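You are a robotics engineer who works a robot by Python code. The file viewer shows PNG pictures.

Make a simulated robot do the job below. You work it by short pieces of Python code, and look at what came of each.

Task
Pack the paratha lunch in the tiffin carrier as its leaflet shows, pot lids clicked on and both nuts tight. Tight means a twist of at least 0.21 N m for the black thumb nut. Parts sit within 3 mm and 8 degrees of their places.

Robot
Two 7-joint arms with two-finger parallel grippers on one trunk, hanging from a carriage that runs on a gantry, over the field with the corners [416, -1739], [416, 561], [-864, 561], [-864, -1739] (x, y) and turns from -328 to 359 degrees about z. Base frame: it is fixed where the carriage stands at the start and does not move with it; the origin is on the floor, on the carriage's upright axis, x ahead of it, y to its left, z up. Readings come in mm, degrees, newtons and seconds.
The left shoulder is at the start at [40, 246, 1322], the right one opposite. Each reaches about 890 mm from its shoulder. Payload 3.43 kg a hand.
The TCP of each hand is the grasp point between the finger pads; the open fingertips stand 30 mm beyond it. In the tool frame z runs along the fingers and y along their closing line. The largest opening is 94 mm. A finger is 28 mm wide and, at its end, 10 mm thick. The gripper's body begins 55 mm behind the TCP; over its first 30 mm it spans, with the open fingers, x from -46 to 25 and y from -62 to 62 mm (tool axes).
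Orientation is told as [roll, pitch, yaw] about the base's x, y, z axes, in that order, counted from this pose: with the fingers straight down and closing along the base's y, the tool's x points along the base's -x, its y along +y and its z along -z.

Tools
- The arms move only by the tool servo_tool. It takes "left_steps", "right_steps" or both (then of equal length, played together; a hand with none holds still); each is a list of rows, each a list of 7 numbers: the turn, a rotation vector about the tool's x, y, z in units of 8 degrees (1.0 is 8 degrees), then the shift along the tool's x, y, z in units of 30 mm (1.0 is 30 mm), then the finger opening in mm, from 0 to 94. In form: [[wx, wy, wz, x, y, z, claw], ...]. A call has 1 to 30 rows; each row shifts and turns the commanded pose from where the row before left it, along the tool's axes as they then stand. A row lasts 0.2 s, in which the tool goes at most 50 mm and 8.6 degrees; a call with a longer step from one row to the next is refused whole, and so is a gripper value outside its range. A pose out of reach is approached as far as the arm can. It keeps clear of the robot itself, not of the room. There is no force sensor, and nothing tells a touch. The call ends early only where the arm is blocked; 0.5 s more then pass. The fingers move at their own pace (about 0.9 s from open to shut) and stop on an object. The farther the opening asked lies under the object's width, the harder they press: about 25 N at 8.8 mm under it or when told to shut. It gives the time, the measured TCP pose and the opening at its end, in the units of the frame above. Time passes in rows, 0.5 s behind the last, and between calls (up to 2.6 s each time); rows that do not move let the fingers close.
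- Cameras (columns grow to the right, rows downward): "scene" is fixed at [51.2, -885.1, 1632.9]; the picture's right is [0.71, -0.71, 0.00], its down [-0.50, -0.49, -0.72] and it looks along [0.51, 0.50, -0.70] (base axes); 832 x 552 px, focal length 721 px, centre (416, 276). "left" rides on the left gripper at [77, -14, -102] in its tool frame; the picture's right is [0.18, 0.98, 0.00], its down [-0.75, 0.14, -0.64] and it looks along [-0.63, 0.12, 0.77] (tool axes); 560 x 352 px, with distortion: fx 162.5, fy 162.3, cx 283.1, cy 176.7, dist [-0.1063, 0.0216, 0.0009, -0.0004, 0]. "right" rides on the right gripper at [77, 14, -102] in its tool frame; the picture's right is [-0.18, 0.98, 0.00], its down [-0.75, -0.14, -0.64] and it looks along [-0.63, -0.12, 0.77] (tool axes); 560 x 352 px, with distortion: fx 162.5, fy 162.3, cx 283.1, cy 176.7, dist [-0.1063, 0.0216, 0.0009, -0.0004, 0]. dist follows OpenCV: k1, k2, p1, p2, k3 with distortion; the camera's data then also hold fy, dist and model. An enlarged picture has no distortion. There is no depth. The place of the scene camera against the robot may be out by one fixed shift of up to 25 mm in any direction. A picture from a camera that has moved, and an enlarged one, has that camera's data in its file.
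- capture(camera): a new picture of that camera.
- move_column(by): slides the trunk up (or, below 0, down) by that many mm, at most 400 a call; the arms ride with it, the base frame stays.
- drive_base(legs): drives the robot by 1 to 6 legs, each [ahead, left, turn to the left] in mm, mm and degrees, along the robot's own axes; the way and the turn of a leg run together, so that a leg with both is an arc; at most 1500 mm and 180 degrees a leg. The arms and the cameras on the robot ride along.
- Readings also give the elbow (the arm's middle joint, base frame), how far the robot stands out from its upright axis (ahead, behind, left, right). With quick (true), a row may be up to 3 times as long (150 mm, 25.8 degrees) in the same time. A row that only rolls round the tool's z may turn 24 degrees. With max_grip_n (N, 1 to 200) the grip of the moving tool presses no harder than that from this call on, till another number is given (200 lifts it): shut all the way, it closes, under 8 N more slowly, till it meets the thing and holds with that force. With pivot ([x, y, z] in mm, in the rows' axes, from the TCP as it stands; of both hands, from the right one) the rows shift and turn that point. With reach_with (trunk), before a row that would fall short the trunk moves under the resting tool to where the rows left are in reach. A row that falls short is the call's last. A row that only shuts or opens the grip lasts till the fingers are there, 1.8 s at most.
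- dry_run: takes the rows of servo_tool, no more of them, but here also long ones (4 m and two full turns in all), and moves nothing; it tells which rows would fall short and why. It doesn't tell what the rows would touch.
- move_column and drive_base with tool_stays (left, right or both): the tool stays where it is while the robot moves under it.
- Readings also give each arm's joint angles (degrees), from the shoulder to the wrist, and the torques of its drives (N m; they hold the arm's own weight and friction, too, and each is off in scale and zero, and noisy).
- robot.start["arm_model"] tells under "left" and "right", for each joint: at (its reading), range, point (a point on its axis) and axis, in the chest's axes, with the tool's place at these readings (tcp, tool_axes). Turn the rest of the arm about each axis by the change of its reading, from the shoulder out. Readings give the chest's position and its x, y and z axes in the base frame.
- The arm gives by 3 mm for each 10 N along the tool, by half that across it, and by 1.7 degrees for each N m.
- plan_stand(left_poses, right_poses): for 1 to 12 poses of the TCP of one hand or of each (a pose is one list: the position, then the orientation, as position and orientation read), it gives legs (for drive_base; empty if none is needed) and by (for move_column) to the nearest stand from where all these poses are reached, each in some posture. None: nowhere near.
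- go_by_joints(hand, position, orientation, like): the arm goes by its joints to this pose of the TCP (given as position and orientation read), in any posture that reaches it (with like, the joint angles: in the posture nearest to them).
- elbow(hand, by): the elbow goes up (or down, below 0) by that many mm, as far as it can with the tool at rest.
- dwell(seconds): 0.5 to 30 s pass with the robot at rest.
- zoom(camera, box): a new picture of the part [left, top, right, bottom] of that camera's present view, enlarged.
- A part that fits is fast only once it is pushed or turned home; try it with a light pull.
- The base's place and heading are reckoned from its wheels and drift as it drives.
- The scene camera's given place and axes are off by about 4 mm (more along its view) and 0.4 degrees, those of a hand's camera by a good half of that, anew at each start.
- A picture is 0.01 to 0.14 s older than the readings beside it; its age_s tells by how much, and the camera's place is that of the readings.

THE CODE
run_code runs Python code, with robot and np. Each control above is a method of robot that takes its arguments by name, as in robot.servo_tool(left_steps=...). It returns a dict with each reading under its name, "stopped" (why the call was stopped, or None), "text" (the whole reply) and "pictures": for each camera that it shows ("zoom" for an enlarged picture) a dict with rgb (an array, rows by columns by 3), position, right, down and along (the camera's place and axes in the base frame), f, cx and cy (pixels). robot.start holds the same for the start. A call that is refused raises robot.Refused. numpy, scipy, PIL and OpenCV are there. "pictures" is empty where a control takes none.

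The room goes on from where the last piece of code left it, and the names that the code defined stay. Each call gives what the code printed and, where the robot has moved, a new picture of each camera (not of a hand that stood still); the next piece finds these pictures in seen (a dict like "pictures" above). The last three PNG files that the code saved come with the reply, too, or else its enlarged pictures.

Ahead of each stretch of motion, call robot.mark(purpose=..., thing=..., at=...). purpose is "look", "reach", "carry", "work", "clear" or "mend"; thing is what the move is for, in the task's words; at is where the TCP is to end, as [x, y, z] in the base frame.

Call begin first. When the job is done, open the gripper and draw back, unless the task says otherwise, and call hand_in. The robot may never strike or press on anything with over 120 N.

Request:
begin()

```text
The code runs in /workdir/runs/start0.
time_s: 0.0
left_position: [390.7, -49.6, 1232.8]
left_orientation: [0.0, 0.1, 0.1]
left_width: 94.0
left_joint angles: [135.5, 2.4, -108.6, 101.8, -63.5, 41.2, -168.4]
left_joint torques: [13.73, 4.74, 4.19, -4.61, 0.02, 0.07, -0.04]
left_elbow: [283.7, 231.0, 1557.2]
right_position: [337.2, -412.7, 1176.7]
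right_orientation: [-0.2, -0.1, 0.1]
right_width: 93.8
right_joint angles: [-4.4, 114.8, 13.5, 128.5, -80.3, 24.4, 134.5]
right_joint torques: [8.46, 12.97, 6.35, -3.77, -0.03, 0.03, -0.01]
right_elbow: [79.0, -551.2, 1468.3]
trunk travel left (down, up): [-475.0, 306.0]
robot x, y, heading: [-2.6, 1.2, -0.3]
stands out: [439.0, 94.0, 314.0, 634.0]
chest position: [-0.8, 0.8, 1323.2]
chest axes: [[1.0, 0.0, 0.0], [0.0, 1.0, 0.0], [0.0, 0.0, 1.0]]
at 0 s; pictures: scene, right, left
```

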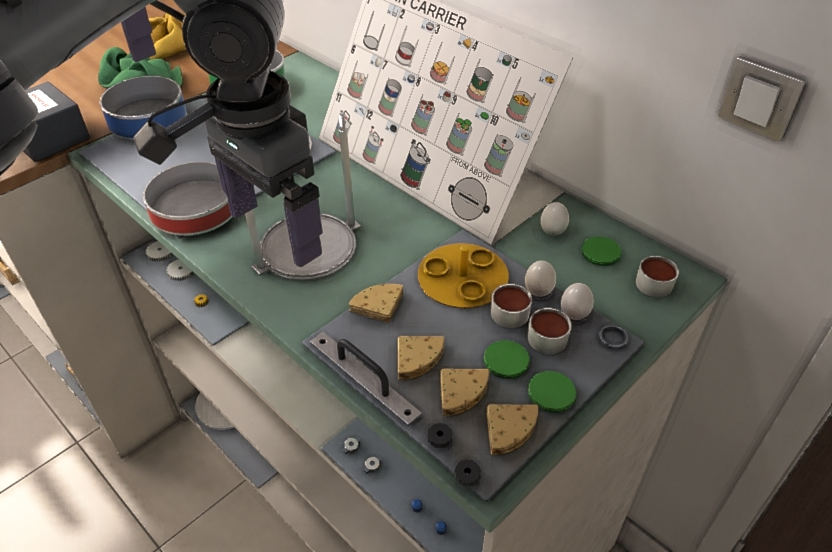

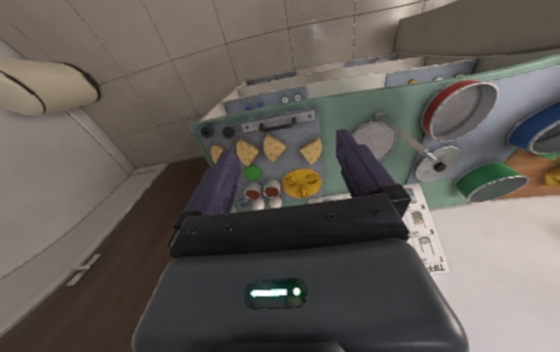

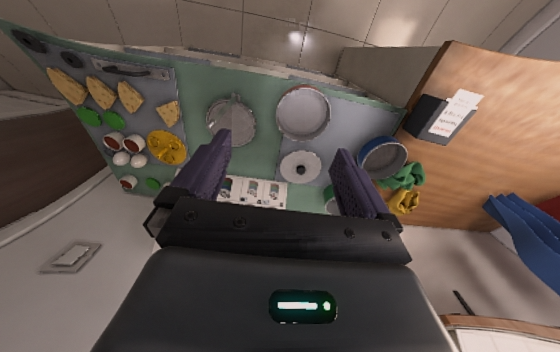

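```python
from PIL import Image
def save(p,name):
    Image.fromarray(np.asarray(p['rgb']).astype(np.uint8)).save(name)
z=robot.zoom(camera='scene',box=[320,0,590,245])
print(z.keys())
p=z['pictures']['zoom']
print({k:v for k,v in p.items() if k!='rgb'}, p['rgb'].shape)
print(robot.start['text'])
print(robot.start['arm_model'])
for c,p in robot.start['pictures'].items(): print(c,{k:v for k,v in p.items() if k!='rgb'})
```

```text
dict_keys(['stopped', 'text', '2.25 times; it has an f, cx and cy of its own', 'pictures'])
{'position': array([  51.2, -885.1, 1632.9]), 'right': array([ 0.7052, -0.709 ,  0.    ]), 'down': array([-0.4954, -0.4927, -0.7154]), 'along': array([ 0.5072,  0.5045, -0.6987]), 'f': 1625.1, 'cx': 328.1, 'cy': 621.8, 'age_s': 0.034} (552, 832, 3)
time_s: 0.0
left_position: [390.7, -49.6, 1232.8]
left_orientation: [0.0, 0.1, 0.1]
left_width: 94.0
left_joint angles: [135.5, 2.4, -108.6, 101.8, -63.5, 41.2, -168.4]
left_joint torques: [13.73, 4.74, 4.19, -4.61, 0.02, 0.07, -0.04]
left_elbow: [283.7, 231.0, 1557.2]
right_position: [337.2, -412.7, 1176.7]
right_orientation: [-0.2, -0.1, 0.1]
right_width: 93.8
right_joint angles: [-4.4, 114.8, 13.5, 128.5, -80.3, 24.4, 134.5]
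right_joint torques: [8.46, 12.97, 6.35, -3.77, -0.03, 0.03, -0.01]
right_elbow: [79.0, -551.2, 1468.3]
trunk travel left (down, up): [-475.0, 306.0]
robot x, y, heading: [-2.6, 1.2, -0.3]
stands out: [439.0, 94.0, 314.0, 634.0]
chest position: [-0.8, 0.8, 1323.2]
chest axes: [[1.0, 0.0, 0.0], [0.0, 1.0, 0.0], [0.0, 0.0, 1.0]]
{'left': {'at': [135.53, 2.44, -108.64, 101.79, -63.46, 41.16, -168.36], 'range': [[-66.0, 170.0], [-23.0, 147.0], [-147.0, 147.0], [2.0, 144.0], [-84.0, 84.0], [-115.0, 115.0], [-172.0, 172.0]], 'point': [[40.0, 173.2, 0.0], [40.0, 246.2, 0.0], [111.1, 250.5, 72.5], [285.1, 231.0, 235.5], [338.7, -38.5, 160.7], [389.1, -48.9, 101.9], [389.1, -48.8, 46.9]], 'axis': [[0.0, -1.0, 0.0], [-0.7136, 0.0, 0.7005], [-0.6999, -0.0425, -0.713], [0.6667, 0.3194, -0.6735], [-0.7375, 0.1519, -0.658], [0.2014, 0.9795, 0.0005], [0.0002, -0.0005, 1.0]], 'slides': [False, False, False, False, False, False, False], 'tcp': [389.1, -48.8, -88.1], 'tool_axes': [[-1.0, -0.0004, 0.0002], [-0.0004, 1.0, 0.0005], [-0.0002, 0.0005, -1.0]]}, 'right': {'at': [-4.4, 114.78, 13.52, 128.46, -80.34, 24.36, 134.49], 'range': [[-66.0, 170.0], [-23.0, 147.0], [-147.0, 147.0], [2.0, 144.0], [-84.0, 84.0], [-115.0, 115.0], [-172.0, 172.0]], 'point': [[40.0, -173.2, 0.0], [40.0, -246.2, 0.0], [43.3, -338.5, 42.5], [81.7, -550.7, 145.9], [314.5, -389.5, 115.6], [337.1, -412.5, 44.3], [337.1, -412.5, -10.7]], 'axis': [[0.0, -1.0, 0.0], [-0.997, 0.0, 0.0768], [0.0322, -0.9079, 0.4179], [-0.1652, 0.4076, 0.8981], [0.6383, -0.65, 0.4124], [0.7134, 0.7007, 0.0001], [0.0001, 0.0001, -1.0]], 'slides': [False, False, False, False, False, False, False], 'tcp': [337.1, -412.5, -145.7], 'tool_axes': [[-1.0, 0.0001, -0.0001], [0.0001, 1.0, 0.0001], [0.0001, 0.0001, -1.0]]}}
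scene {'position': array([  51.2, -885.1, 1632.9]), 'right': array([ 0.7052, -0.709 ,  0.    ]), 'down': array([-0.4954, -0.4927, -0.7154]), 'along': array([ 0.5072,  0.5045, -0.6987]), 'f': 721.3, 'cx': 416.0, 'cy': 276.0, 'age_s': 0.034}
right {'position': array([ 260.6, -398.9, 1277.5]), 'right': array([0.1832, 0.9831, 0.0017]), 'down': array([ 0.7528, -0.1414,  0.6429]), 'along': array([ 0.6322, -0.1165, -0.7661]), 'f': 162.5, 'cx': 283.1, 'cy': 176.7, 'fy': 162.3, 'dist': array([-0.1063,  0.0216,  0.0009, -0.0004,  0.    ]), 'model': 'radial', 'age_s': 0.051}
left {'position': array([ 310.7,  -64.1, 1336.7]), 'right': array([-0.1839,  0.9829, -0.0011]), 'down': array([0.7535, 0.1416, 0.642 ]), 'along': array([ 0.6312,  0.1172, -0.7667]), 'f': 162.5, 'cx': 283.1, 'cy': 176.7, 'fy': 162.3, 'dist': array([-0.1063,  0.0216,  0.0009, -0.0004,  0.    ]), 'model': 'radial', 'age_s': 0.041}
at 0 s; pictures: 002_zoom.png
```

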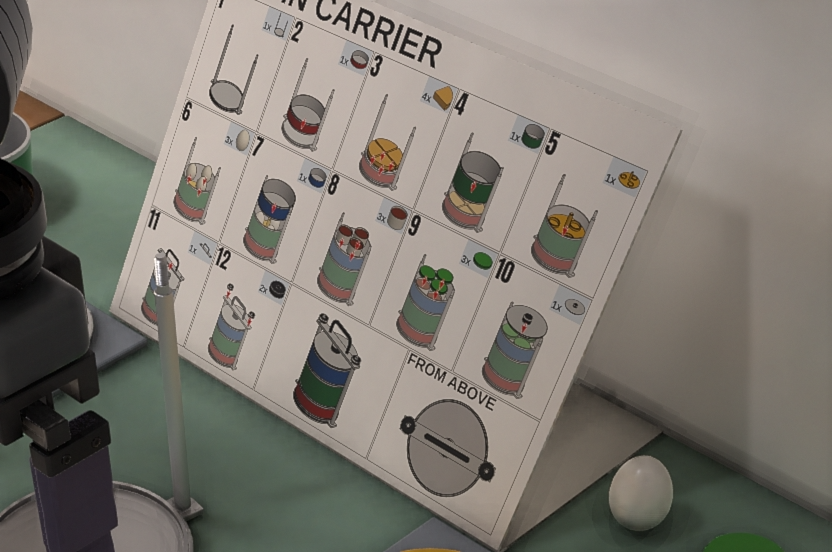

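```python
import cv2
def zoom(cam,box,name=None):
    z=robot.zoom(camera=cam,box=box)
    p=z['pictures']['zoom']
    if name: save(p,name)
    return p
Z1=zoom('scene',[345,-5+5,465,80+0],'z1.png')
Z2=zoom('scene',[455,35,575,125],'z2.png')
Z3=zoom('scene',[335,45,455,135],'z3.png')
```

```text
at 0 s; pictures: z1.png, z2.png, z3.png
```

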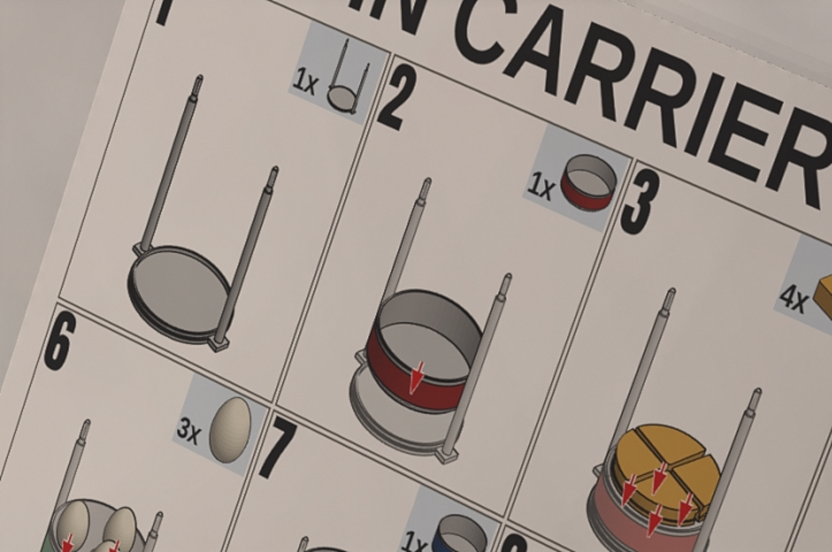

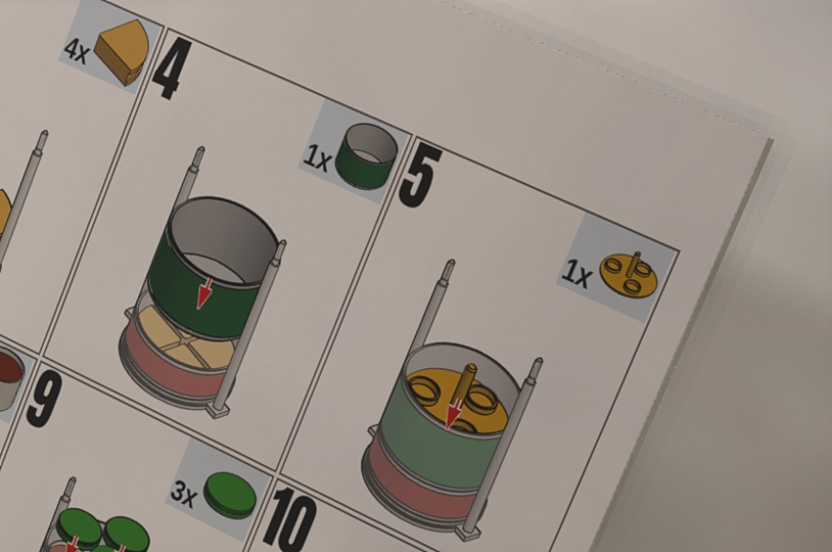

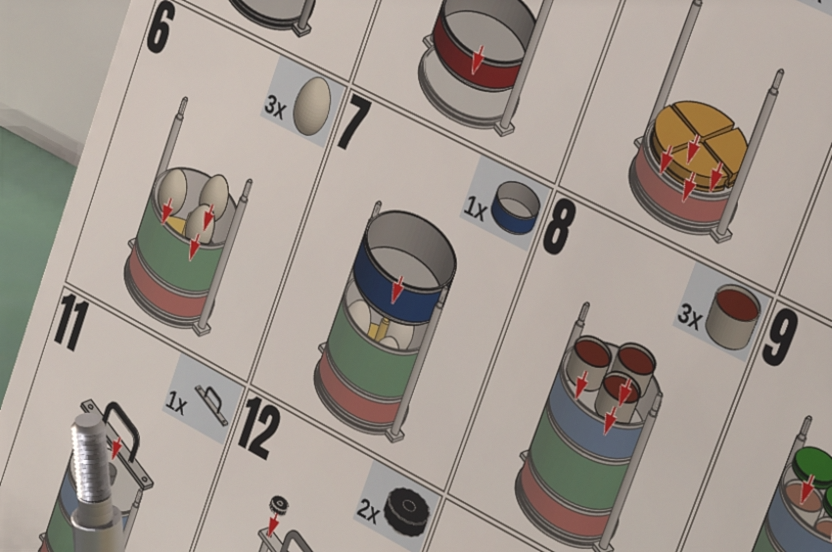

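```python
Z1=zoom('scene',[420,85,540,175],'z1.png')
Z2=zoom('scene',[320,95,440,195],'z2.png')
Z3=zoom('scene',[410,140,530,240],'z3.png')
```

```text
at 0 s; pictures: z1.png, z2.png, z3.png
```

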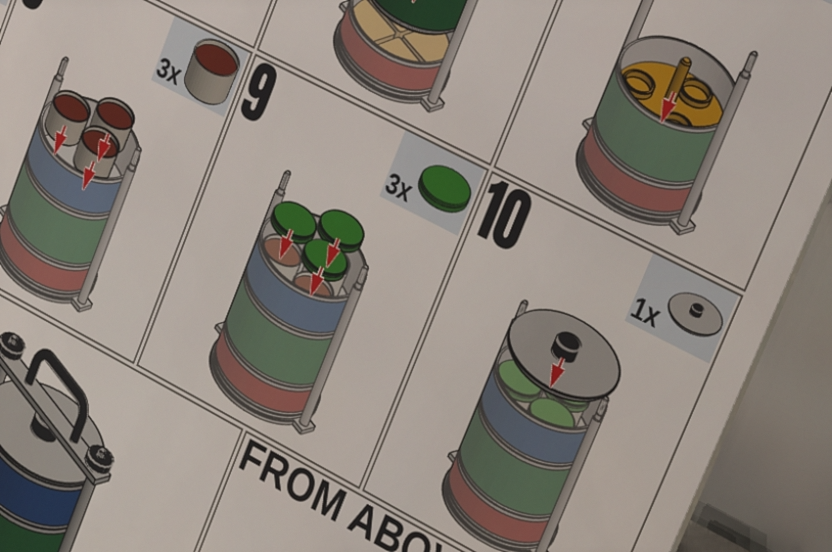

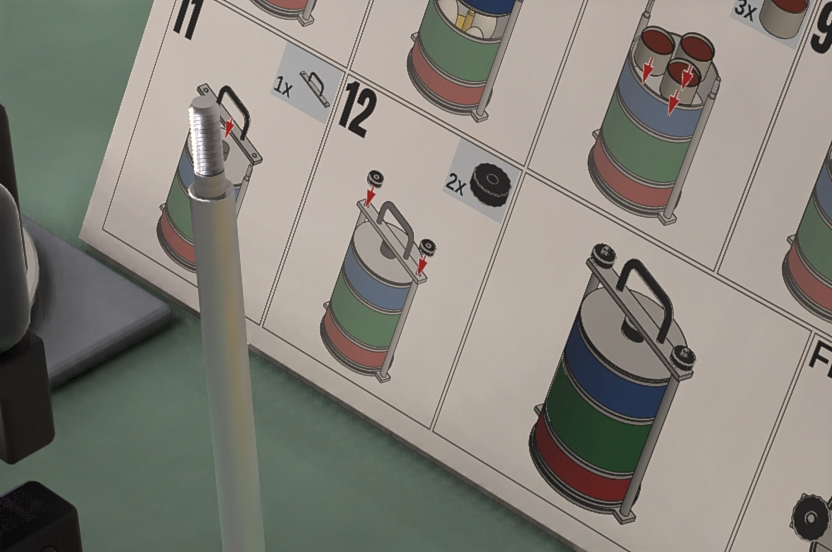

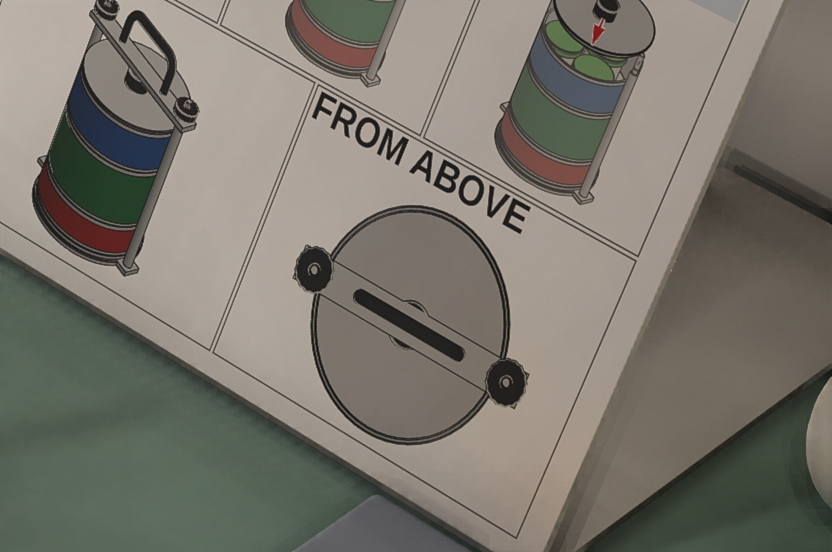

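```python
Z1=zoom('scene',[480,190,700,340],'z1.png')
Z2=zoom('scene',[400,220,620,370],'z2.png')
Z3=zoom('scene',[300,320,560,500],'z3.png')
```

```text
at 0 s; pictures: z1.png, z2.png, z3.png
```

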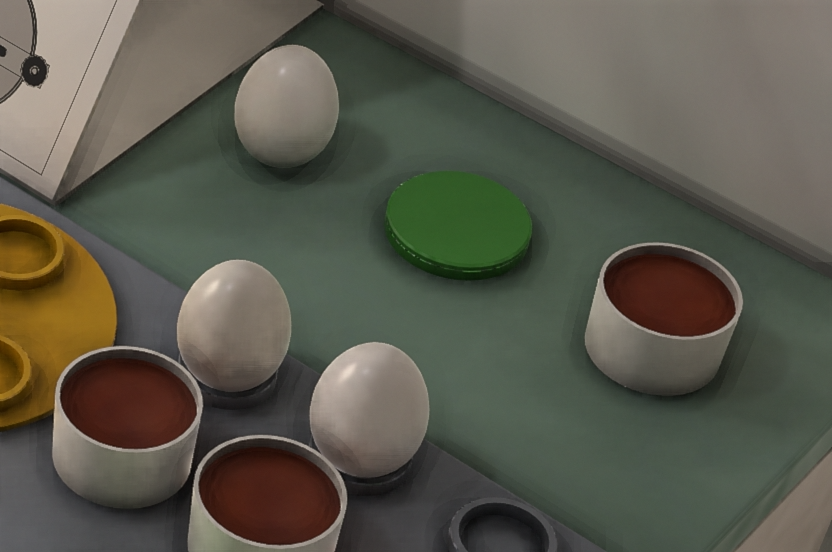

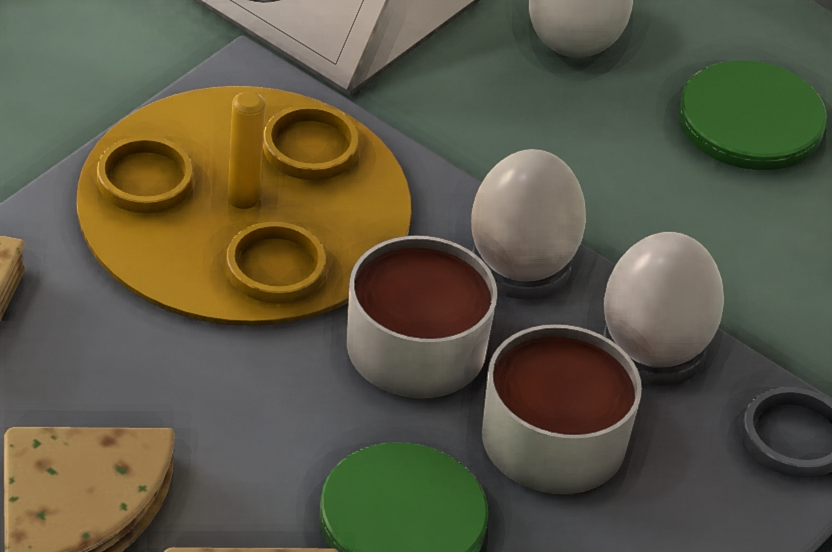

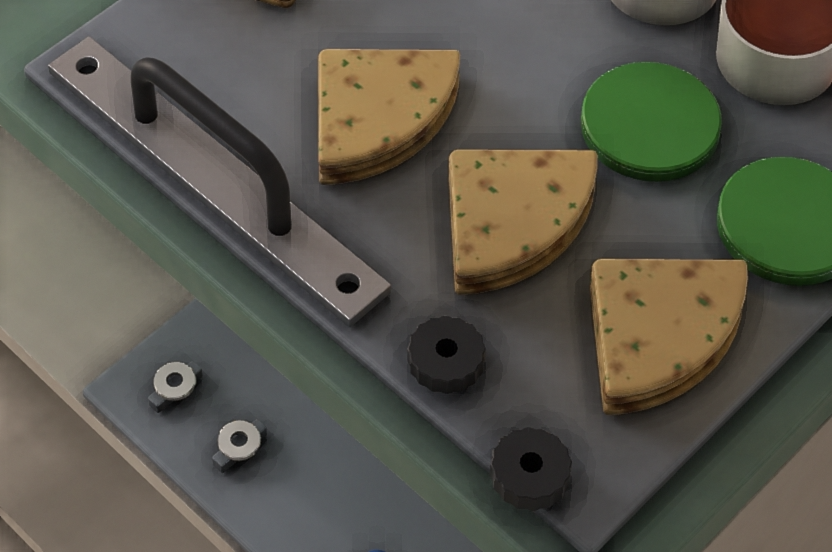

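```python
Z1=zoom('scene',[220,170,400,290],'z1.png')
Z2=zoom('scene',[80,40,340,240],'z2.png')
Z3=zoom('left',[190,70,430,230],'z3.png')
```

```text
at 0 s; pictures: z1.png, z2.png, z3.png
```

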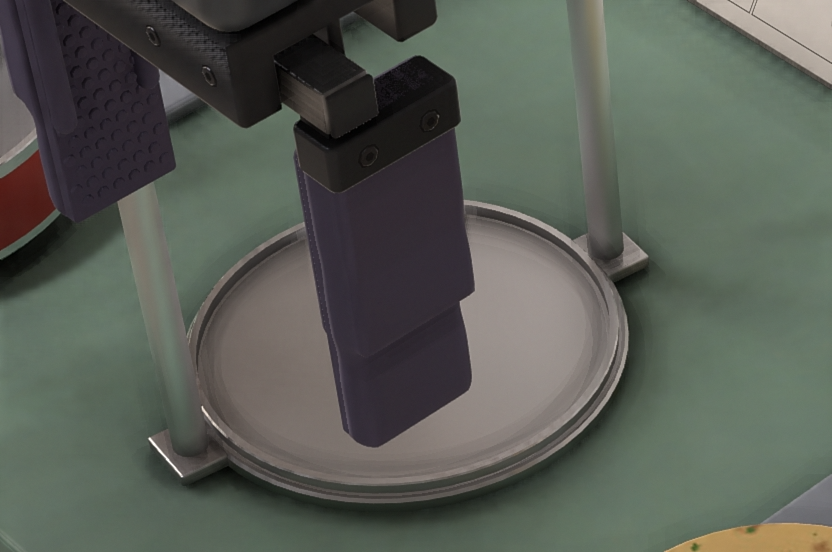

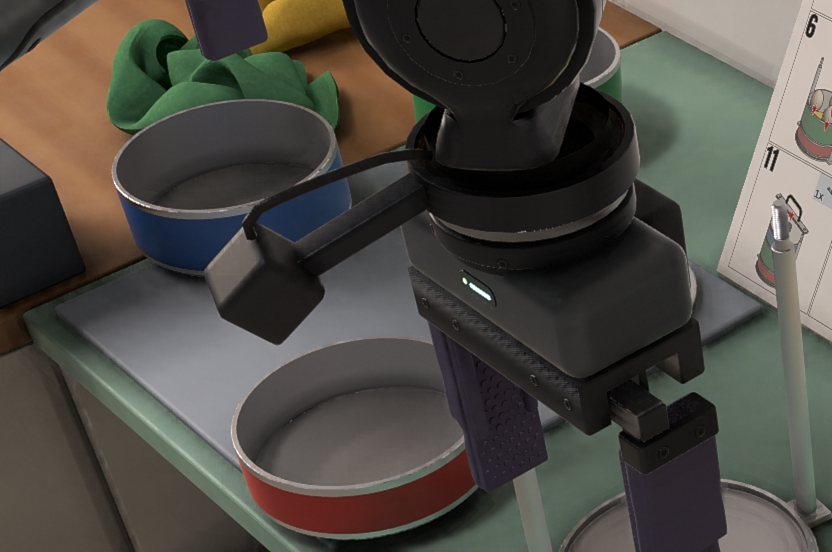

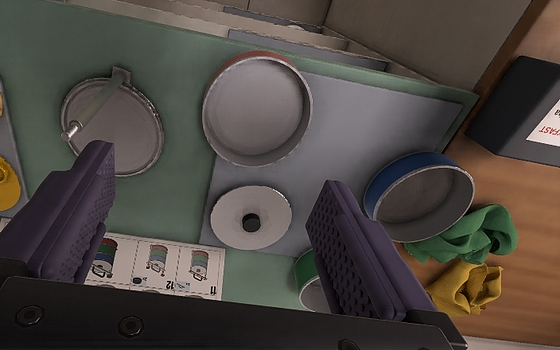

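```python
from scipy.spatial.transform import Rotation as Rot
from scipy.optimize import least_squares
def cam(p): return {k:v for k,v in p.items() if k!='rgb'}
def ray(p,u,v):
    fy=p.get('fy',p['f'])
    if 'dist' in p and p['dist'] is not None and np.any(np.asarray(p['dist'])!=0):
        K=np.array([[p['f'],0,p['cx']],[0,fy,p['cy']],[0,0,1.]])
        xy=cv2.undistortPointsIter(np.array([[[u,v]]],float),K,np.asarray(p['dist'],float),None,None,(cv2.TERM_CRITERIA_COUNT|cv2.TERM_CRITERIA_EPS,100,1e-9))[0,0]
    else:
        xy=((u-p['cx'])/p['f'],(v-p['cy'])/fy)
    d=np.asarray(p['along'])+xy[0]*np.asarray(p['right'])+xy[1]*np.asarray(p['down'])
    return np.asarray(p['position'],float),d/np.linalg.norm(d)
def proj(p,P):
    P=np.atleast_2d(np.asarray(P,float))-np.asarray(p['position'])
    x=P@np.asarray(p['right']);y=P@np.asarray(p['down']);z=P@np.asarray(p['along'])
    x=x/z;y=y/z
    fy=p.get('fy',p['f'])
    if 'dist' in p and p['dist'] is not None:
        k1,k2,p1,p2,k3=p['dist']; r2=x*x+y*y
        s=1+k1*r2+k2*r2*r2+k3*r2**3
        x,y=x*s+2*p1*x*y+p2*(r2+2*x*x), y*s+p1*(r2+2*y*y)+2*p2*x*y
    return np.stack([p['f']*x+p['cx'],fy*y+p['cy']],1)
def onz(p,u,v,z):
    o,d=ray(p,u,v); return o+d*(z-o[2])/d[2]
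def tri(obs):
    A=np.zeros((3,3));b=np.zeros(3);R=[]
    for p,u,v in obs:
        o,d=ray(p,u,v);M=np.eye(3)-np.outer(d,d);A+=M;b+=M@o;R.append((o,M))
    X=np.linalg.solve(A,b)
    return X,[round(float(np.linalg.norm(M@(X-o))),2) for o,M in R]
np.set_printoptions(precision=2,suppress=True,linewidth=160)
R1=zoom('right',[190,100,340,200],'z1.png'); print(cam(R1),R1['rgb'].shape)
R2=zoom('right',[340,70,540,210],'z2.png'); print(cam(R2))
L1=zoom('left',[10,20,200,200],'z3.png'); print(cam(L1))
```

```text
{'position': array([ 260.6, -398.9, 1277.5]), 'right': array([0.18, 0.98, 0.  ]), 'down': array([ 0.75, -0.14,  0.64]), 'along': array([ 0.63, -0.12, -0.77]), 'f': 537.6, 'cx': 345.5, 'cy': 270.1, 'age_s': 0.051} (350, 560, 3)
{'position': array([ 260.6, -398.9, 1277.5]), 'right': array([0.18, 0.98, 0.  ]), 'down': array([ 0.75, -0.14,  0.64]), 'along': array([ 0.63, -0.12, -0.77]), 'f': 356.9, 'cx': -104.0, 'cy': 268.2, 'age_s': 0.051}
{'position': array([ 310.7,  -64.1, 1336.7]), 'right': array([-0.18,  0.98, -0.  ]), 'down': array([0.75, 0.14, 0.64]), 'along': array([ 0.63,  0.12, -0.77]), 'f': 275.1, 'cx': 610.1, 'cy': 305.8, 'age_s': 0.041}
at 0 s; pictures: z1.png, z2.png, z3.png
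```

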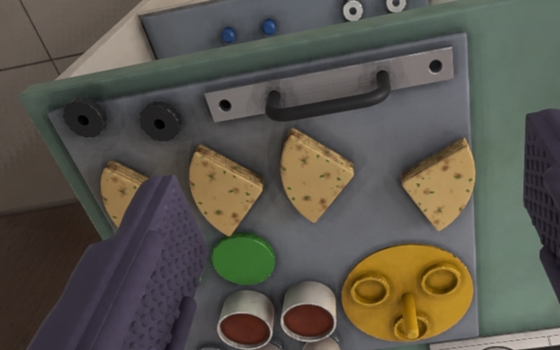

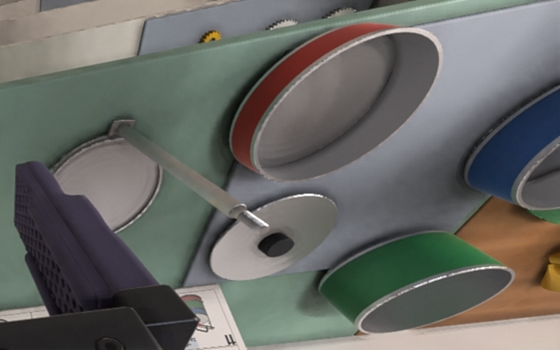

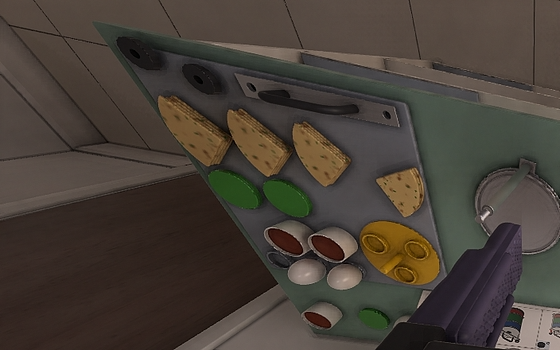

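```python
S3=zoom('scene',[300,320,560,500]); S2=zoom('scene',[400,220,620,370]); S1=zoom('scene',[480,190,700,340]); S4=zoom('scene',[220,170,400,290])
pts={
'holeL':[(S3,87,65),(R1,435.5,66),(L1,386,114)],
'holeR':[(S3,348,283),(R1,225,105),(L1,251,88)],
'nut1':[(S3,446,348),(R1,159,122.5),(L1,198,77)],
'nut2':[(S3,531,462),(R1,82,119),(L1,134,52)],
}
for k,o in pts.items():
    print(k,tri(o),tri(o[:2]),tri(o[1:]))
```

```text
holeL (array([ 406.41, -354.75,  892.43]), [5.23, 5.6, 3.95]) (array([ 400.67, -362.08,  908.98]), [2.35, 2.35]) (array([ 407.85, -358.71,  880.32]), [1.0, 1.0])
holeR (array([ 407.56, -514.04,  891.6 ]), [3.9, 3.68, 2.39]) (array([ 405.67, -515.32,  897.43]), [2.97, 2.97]) (array([ 408.22, -519.07,  883.1 ]), [0.33, 0.33])
nut1 (array([ 408.2 , -565.38,  898.41]), [5.22, 2.79, 3.82]) (array([ 408.06, -566.26,  902.77]), [3.44, 3.44]) (array([ 407.74, -569.95,  891.24]), [1.05, 1.05])
nut2 (array([ 395.2 , -621.38,  898.35]), [4.64, 2.45, 2.97]) (array([ 395.38, -621.85,  901.24]), [3.26, 3.26]) (array([ 394.42, -625.54,  892.61]), [0.53, 0.53])
at 0 s; pictures: 019_zoom.png, 020_zoom.png, 021_zoom.png
```

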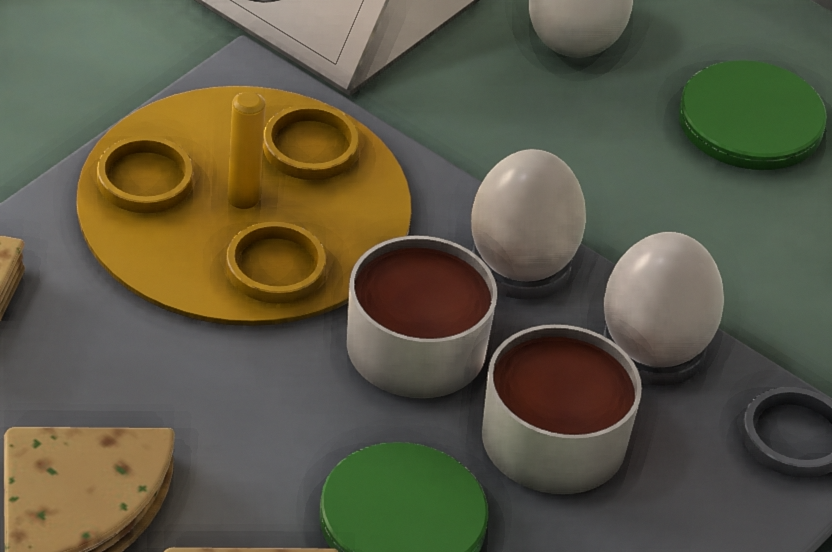

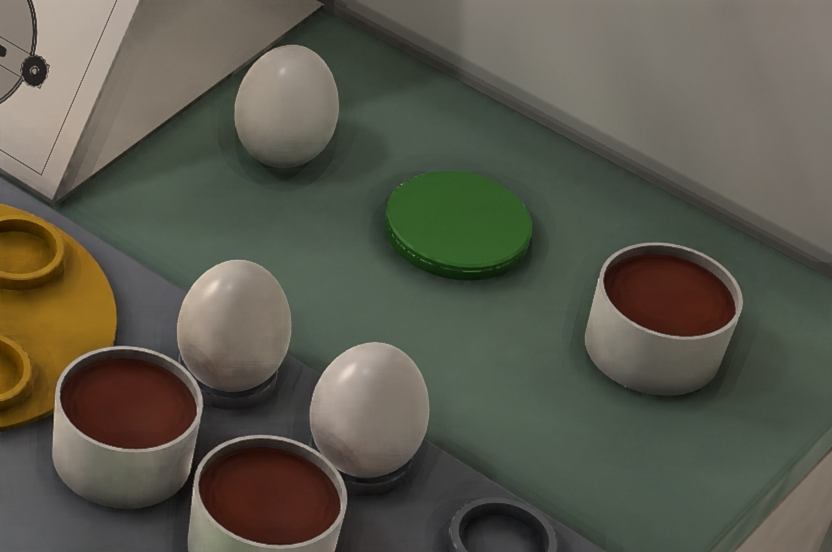

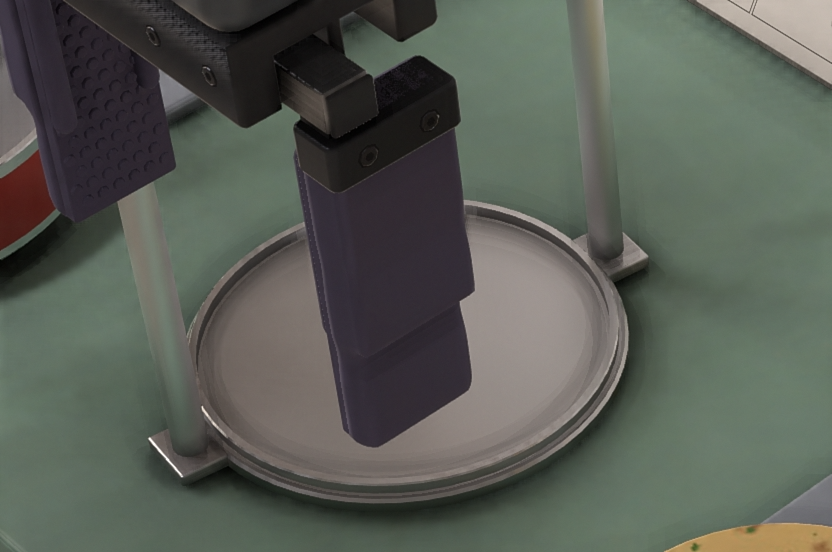

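```python
La=zoom('left',[195,85,275,155],'z1.png'); Lb=zoom('left',[265,75,345,195],'z2.png'); Lc=zoom('left',[335,120,425,200],'z3.png')
```

```text
at 0 s; pictures: z1.png, z2.png, z3.png
```

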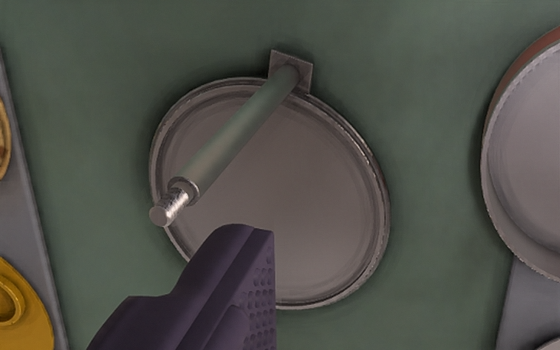

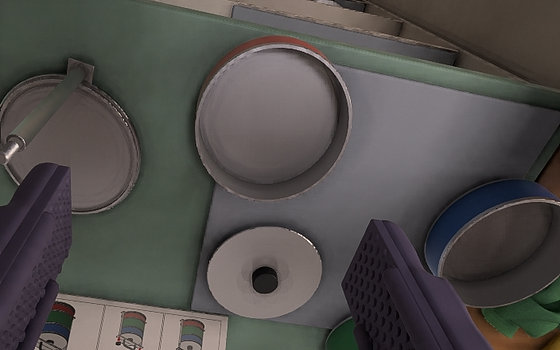

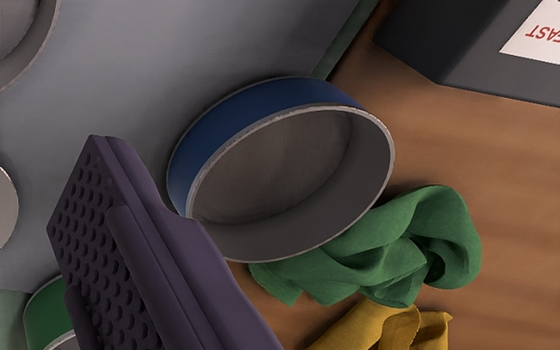

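```python
Ra=zoom('right',[345,105,455,185],'z1.png'); Rb=zoom('right',[415,70,505,145],'z2.png'); Rc=zoom('right',[440,140,540,210],'z3.png')
```

```text
at 0 s; pictures: z1.png, z2.png, z3.png
```

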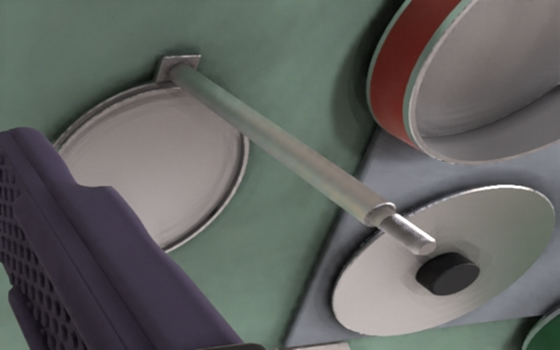

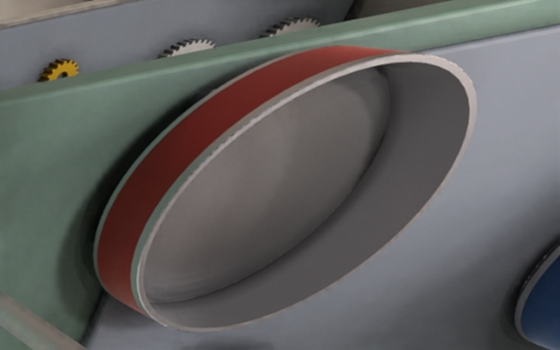

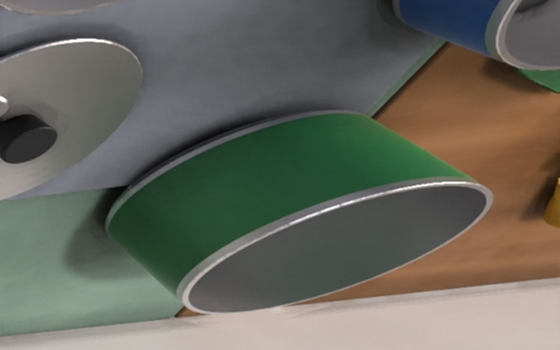

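```python
print({k:v for k,v in robot.start.items() if k not in('pictures','text','arm_model')})
def zoom(camn,box,name=None):
    z=robot.zoom(camera=camn,box=[int(round(b)) for b in box])
    p=z['pictures']['zoom']; p['cam']=camn
    if name: save(p,name)
    return p
for p in (S1,S2,S3,S4): p['cam']='scene'
for p in (R1,R2,Ra,Rb,Rc): p['cam']='right'
for p in (L1,La,Lb,Lc): p['cam']='left'
Rd=zoom('right',[195,105,290,165],'z1.png'); Re=zoom('right',[255,105,335,200],'z2.png'); Ld=zoom('left',[90,50,195,175],'z3.png')
```

```text
{'stopped': None, 'time_s': 0.0, 'left_position': [390.7, -49.6, 1232.8], 'left_orientation': [0.0, 0.1, 0.1], 'left_width': 94.0, 'left_joint angles': [135.5, 2.4, -108.6, 101.8, -63.5, 41.2, -168.4], 'left_joint torques': [13.73, 4.74, 4.19, -4.61, 0.02, 0.07, -0.04], 'left_elbow': [283.7, 231.0, 1557.2], 'right_position': [337.2, -412.7, 1176.7], 'right_orientation': [-0.2, -0.1, 0.1], 'right_width': 93.8, 'right_joint angles': [-4.4, 114.8, 13.5, 128.5, -80.3, 24.4, 134.5], 'right_joint torques': [8.46, 12.97, 6.35, -3.77, -0.03, 0.03, -0.01], 'right_elbow': [79.0, -551.2, 1468.3], 'trunk travel left (down, up)': [-475.0, 306.0], 'robot x, y, heading': [-2.6, 1.2, -0.3], 'stands out': [439.0, 94.0, 314.0, 634.0], 'chest position': [-0.8, 0.8, 1323.2], 'chest axes': [[1.0, 0.0, 0.0], [0.0, 1.0, 0.0], [0.0, 0.0, 1.0]]}
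at 0 s; pictures: z1.png, z2.png, z3.png
```

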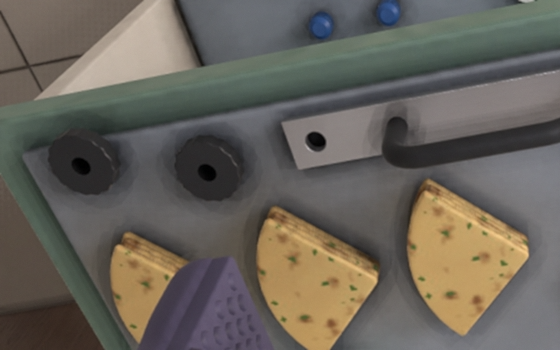

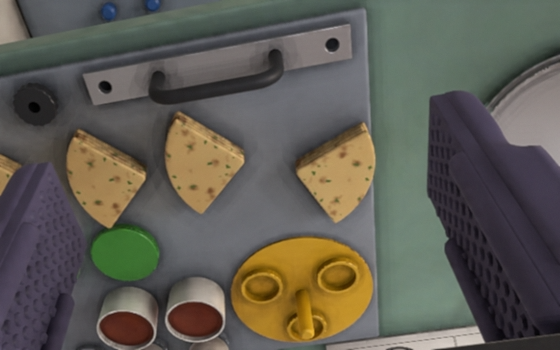

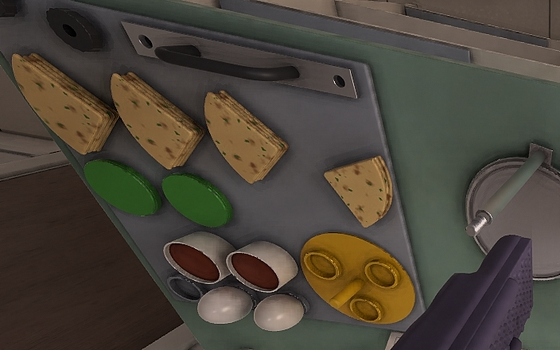

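```python
CAL={'scene':np.zeros(6),'left':np.zeros(6),'right':np.zeros(6)}
def corr(p,cal=None):
    cal=CAL if cal is None else cal
    c=cal[p['cam']]
    M=np.array([p['right'],p['down'],p['along']],float).T
    U,_,Vt=np.linalg.svd(M);M=U@Vt
    q={k:v for k,v in p.items()}
    q['position']=np.asarray(p['position'],float)+M@c[3:]
    M=M@Rot.from_rotvec(np.radians(c[:3])).as_matrix()
    q['right'],q['down'],q['along']=M.T
    return q
PTS={
'holeL':[(S3,87,65),(R1,435.5,66),(Re,332.5,45),(Ld,339,81)],
'holeR':[(S3,348,283),(R1,225,105),(Rd,316,141),(Ld,146,41)],
'nut1':[(S3,446,348),(Rd,207,173),(Ld,69,29)],
'nut2':[(S3,531,462),(Rd,80.5,166),(L1,134,52)],
'barc1':[(S3,49,66),(Re,349,24),(Ld,349,69)],
'barc2':[(S3,90,37),(Re,352,58),(Ld,357,97)],
'barc3':[(S3,351,319),(Rd,281,122),(Ld,121,22)],
'barc4':[(S3,390,285),(Rd,299,169),(Ld,138,54)],
'lug1':[(S4,149,437),(La,313,64),(Ra,201,55)],
'lug2':[(S4,184,477),(La,271,50),(Ra,163,57)],
'tipN':[(La,158,215),(Ra,428,246)],
'ringA':[(S2,145,170),(R1,444,277),(Ld,381,273)],
'ringB':[(S2,276,257),(R1,369,288),(Ld,320,264)],
'pot1':[(S2,423,288),(R1,308,322),(Ld,252,271)],
'pot2':[(S2,565,380),(R1,244,331),(Ld,194,262)],
'lid1':[(S3,651,116),(R1,243,261),(Ld,195,201)],
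}
def bundle(PTS):
    names=list(PTS)
    X0=np.concatenate([tri([(corr(p),u,v) for p,u,v in PTS[n]])[0] for n in names])
    def unpack(x): return {'scene':x[:6],'left':x[6:12],'right':x[12:18]},x[18:].reshape(-1,3)
    def res(x):
        cal,X=unpack(x);r=[]
        for n,P in zip(names,X):
            for p,u,v in PTS[n]: r+=list((proj(corr(p,cal),P)[0]-[u,v])/0.8)
        r+=list(cal['scene'][:3]/0.3)+list(cal['scene'][3:]/13)
        for h in('left','right'): r+=list(cal[h][:3]/0.2)+list(cal[h][3:]/1.8)
        return np.array(r)
    s=least_squares(res,np.concatenate([CAL['scene'],CAL['left'],CAL['right'],X0]),loss='soft_l1')
    cal,X=unpack(s.x)
    for n,P in zip(names,X): print(n,P,[np.round(proj(corr(p,cal),P)[0]-[u,v],1).tolist() for p,u,v in PTS[n]])
    return cal,dict(zip(names,X))
cal,X=bundle(PTS);print(cal)
CAL.update(cal)
```

```text
holeL [ 409.86 -358.14  877.41] [[0.2, -0.1], [0.0, -0.0], [0.1, -0.2], [-0.1, 0.1]]
holeR [ 409.71 -520.53  878.09] [[-0.1, 0.3], [0.4, 0.0], [0.0, 0.2], [-0.2, 0.0]]
nut1 [ 411.29 -573.03  887.01] [[0.2, -0.3], [-0.2, -1.0], [-0.1, 0.6]]
nut2 [ 397.34 -629.43  887.61] [[-0.1, 0.0], [-0.2, -0.1], [-0.0, 0.9]]
barc1 [ 398.15 -346.17  876.64] [[0.1, -0.1], [0.0, -0.3], [-0.0, 0.1]]
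barc2 [ 421.58 -345.79  876.42] [[-0.2, -0.1], [-0.5, -0.3], [-0.0, 0.9]]
barc3 [ 398.45 -533.5   878.2 ] [[-0.3, 0.4], [0.2, 1.3], [-0.1, -0.3]]
barc4 [ 421.22 -533.05  878.12] [[0.3, -0.4], [-0.2, -0.3], [0.3, -0.5]]
lug1 [ 436.62 -158.26  865.77] [[-0.1, -0.0], [-0.0, 0.2], [-0.2, -0.1]]
lug2 [ 433.51 -181.79  865.8 ] [[0.1, -0.0], [0.0, -0.1], [0.2, -0.1]]
tipN [ 442.98 -171.73 1072.16] [[0.1, -0.1], [-0.0, 0.2]]
ringA [ 618.85 -368.87  881.17] [[-0.4, 0.2], [-2.5, 3.2], [0.6, 0.3]]
ringB [ 617.64 -440.22  883.55] [[-0.1, 0.3], [0.7, 2.9], [-0.1, -0.1]]
pot1 [ 626.06 -503.86  907.25] [[0.0, -0.1], [-0.0, 0.2], [0.1, -0.5]]
pot2 [ 627.51 -568.45  906.1 ] [[0.1, 0.1], [1.5, -0.2], [-0.5, 0.0]]
lid1 [ 559.34 -553.12  880.82] [[0.3, -0.3], [0.1, -0.2], [0.1, -1.1]]
{'scene': array([-0.4 , -0.1 ,  0.09,  6.27,  9.14,  8.69]), 'left': array([-0.09,  0.04, -0.  ,  0.06, -0.09,  1.66]), 'right': array([-0.05,  0.04,  0.03, -0.25,  0.2 , -2.16])}
at 0 s; pictures: none, as the robot has not moved
```

```python
from scipy import ndimage as ndi
def circ(c,r,n=120,a0=0,a1=360,nrm=None):
    a=np.radians(np.linspace(a0,a1,n)); c=np.asarray(c,float)
    if nrm is None: return c+np.stack([r*np.cos(a),r*np.sin(a),0*a],1)
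    nrm=np.asarray(nrm,float)/np.linalg.norm(nrm); e1=np.array([1.,0,0])-nrm[0]*nrm; e1/=np.linalg.norm(e1); e2=np.cross(nrm,e1)
    return c+r*np.cos(a)[:,None]*e1+r*np.sin(a)[:,None]*e2
def show(p,name,curves=(),pts=(),scale=None,crop=None,gamma=1.0,grid=False,raw=False,dots=False):
    q=p if raw else corr(p)
    im=np.asarray(p['rgb']).astype(np.uint8)
    if gamma!=1: im=(255*(im/255.)**gamma).astype(np.uint8)
    x0,y0=0,0
    if crop is not None:
        x0,y0,x1,y1=crop; im=im[y0:y1,x0:x1]
    if scale is None: scale=min(1120/im.shape[1],800/im.shape[0])
    im=cv2.resize(im,None,fx=scale,fy=scale,interpolation=cv2.INTER_CUBIC).copy()
    T=lambda uv:((np.asarray(uv)-[x0,y0]+0.5)*scale-0.5)
    cols=[(0,255,255),(255,0,255),(255,255,0),(0,255,0),(255,128,0),(255,0,0)]
    for i,c in enumerate(curves):
        uv=T(proj(q,c))
        if np.abs(uv).max()>1e5: continue
        if dots:
            for a in uv: cv2.circle(im,tuple(np.round(a*16).astype(int)),12,cols[i%6],-1,cv2.LINE_AA,4)
        else: cv2.polylines(im,[np.round(uv*16).astype(np.int32)],False,cols[i%6],1,cv2.LINE_AA,4)
    for i,P in enumerate(pts):
        uv=T(proj(q,P)[0] if len(P)==3 else P)
        cv2.drawMarker(im,tuple(np.round(uv).astype(int).tolist()),cols[i%6],cv2.MARKER_CROSS,9,1)
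    if grid:
        st=grid if grid is not True else 50
        for u in range((x0//st+1)*st,x0+int(im.shape[1]/scale),st):
            x=int(round(T((u,0))[0])); cv2.line(im,(x,0),(x,8),(255,255,0),1); cv2.putText(im,str(u),(x-12,20),0,0.4,(255,255,0),1)
            for v in range((y0//st+1)*st,y0+int(im.shape[0]/scale),st):
                cv2.circle(im,(x,int(round(T((u,v))[1]))),1,(255,255,0),-1)
        for v in range((y0//st+1)*st,y0+int(im.shape[0]/scale),st):
            y=int(round(T((0,v))[1])); cv2.line(im,(0,y),(8,y),(255,255,0),1); cv2.putText(im,str(v),(10,y+4),0,0.4,(255,255,0),1)
    Image.fromarray(im).save(name)
def fitcirc(obs,x0,fix={}):
    # obs: list of (pic, Nx2 pts); params cx,cy,z,r ; residual: image distance to the projected circle
    free=[i for i in range(4) if i not in fix]
    obs=[(corr(p),np.asarray(uv,float)) for p,uv in obs]
    def full(x):
        y=np.array(x0,float); y[free]=x
        for i,v in fix.items(): y[i]=v
        return y
    def res(x):
        y=full(x);r=[]
        for q,uv in obs:
            C=proj(q,circ(y[:3],y[3],721))
            for a in uv:
                i=min(np.argmin(((C-a)**2).sum(1)),719); t=C[i+1]-C[i]; t/=np.linalg.norm(t)
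                r.append(t[0]*(a-C[i])[1]-t[1]*(a-C[i])[0])
        return np.array(r)
    s=least_squares(res,np.array(x0,float)[free],loss='soft_l1',diff_step=1e-5)
    return full(s.x),float(np.sqrt(np.mean(s.fun**2)))
S5=zoom('scene',[130,150,250,240]); S6=zoom('scene',[90,65,200,145])
# red rim outer
red=fitcirc([(Lb,[(196,130),(206,83),(237,52),(281,43),(322,56),(352,110),(338,168),(300,194),(265,199),(218,180)]),
 (Rb,[(138,285),(155,230),(215,142),(300,85),(405,54),(460,68),(476,105),(440,190),(360,267),(280,312),(195,331),(155,319)])],[480,0,910,70])
print('red',red)
blue=fitcirc([(Lc,[(186,205),(205,166),(260,121),(325,103),(380,120),(395,155),(375,207),(320,247),(260,262)]),
],[560,200,920,70],fix={3:red[0][3]})
print('blue',blue)
green=fitcirc([(Rc,[(181,298),(215,258),(300,213),(430,181),(480,184),(493,197),(460,233),(350,287),(230,313),(195,311)])],[700,100,940,70],fix={3:red[0][3]})
print('green',green)
base=fitcirc([(La,[(150,170),(160,125),(190,95),(240,78),(340,118),(378,165),(390,220),(375,272),(335,300),(300,309)]),(S4,[(187,350),(230,275),(290,228),(480,202),(560,228),(615,280),(628,330),(600,412),(520,475),(380,505),(270,486)])],[520,-180,865,73])
print('base',base)
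show(S5,'z1.png',[circ(red[0][:3],red[0][3])]);show(S6,'z2.png',[circ(blue[0][:3],blue[0][3])]);show(S4,'z3.png',[circ(base[0][:3],base[0][3])])
```

```text
red (array([450.49,  17.3 , 909.1 ,  72.99]), 2.0668540496215315)
blue (array([529.29, 301.8 , 932.  ,  72.99]), 1.2481642697444921)
green (array([737.46, 255.72, 938.69,  72.99]), 6.204342557217703)
base (array([ 525.8 , -183.02,  864.83,   75.62]), 2.29000101852453)
at 0 s; pictures: z1.png, z2.png, z3.png
```

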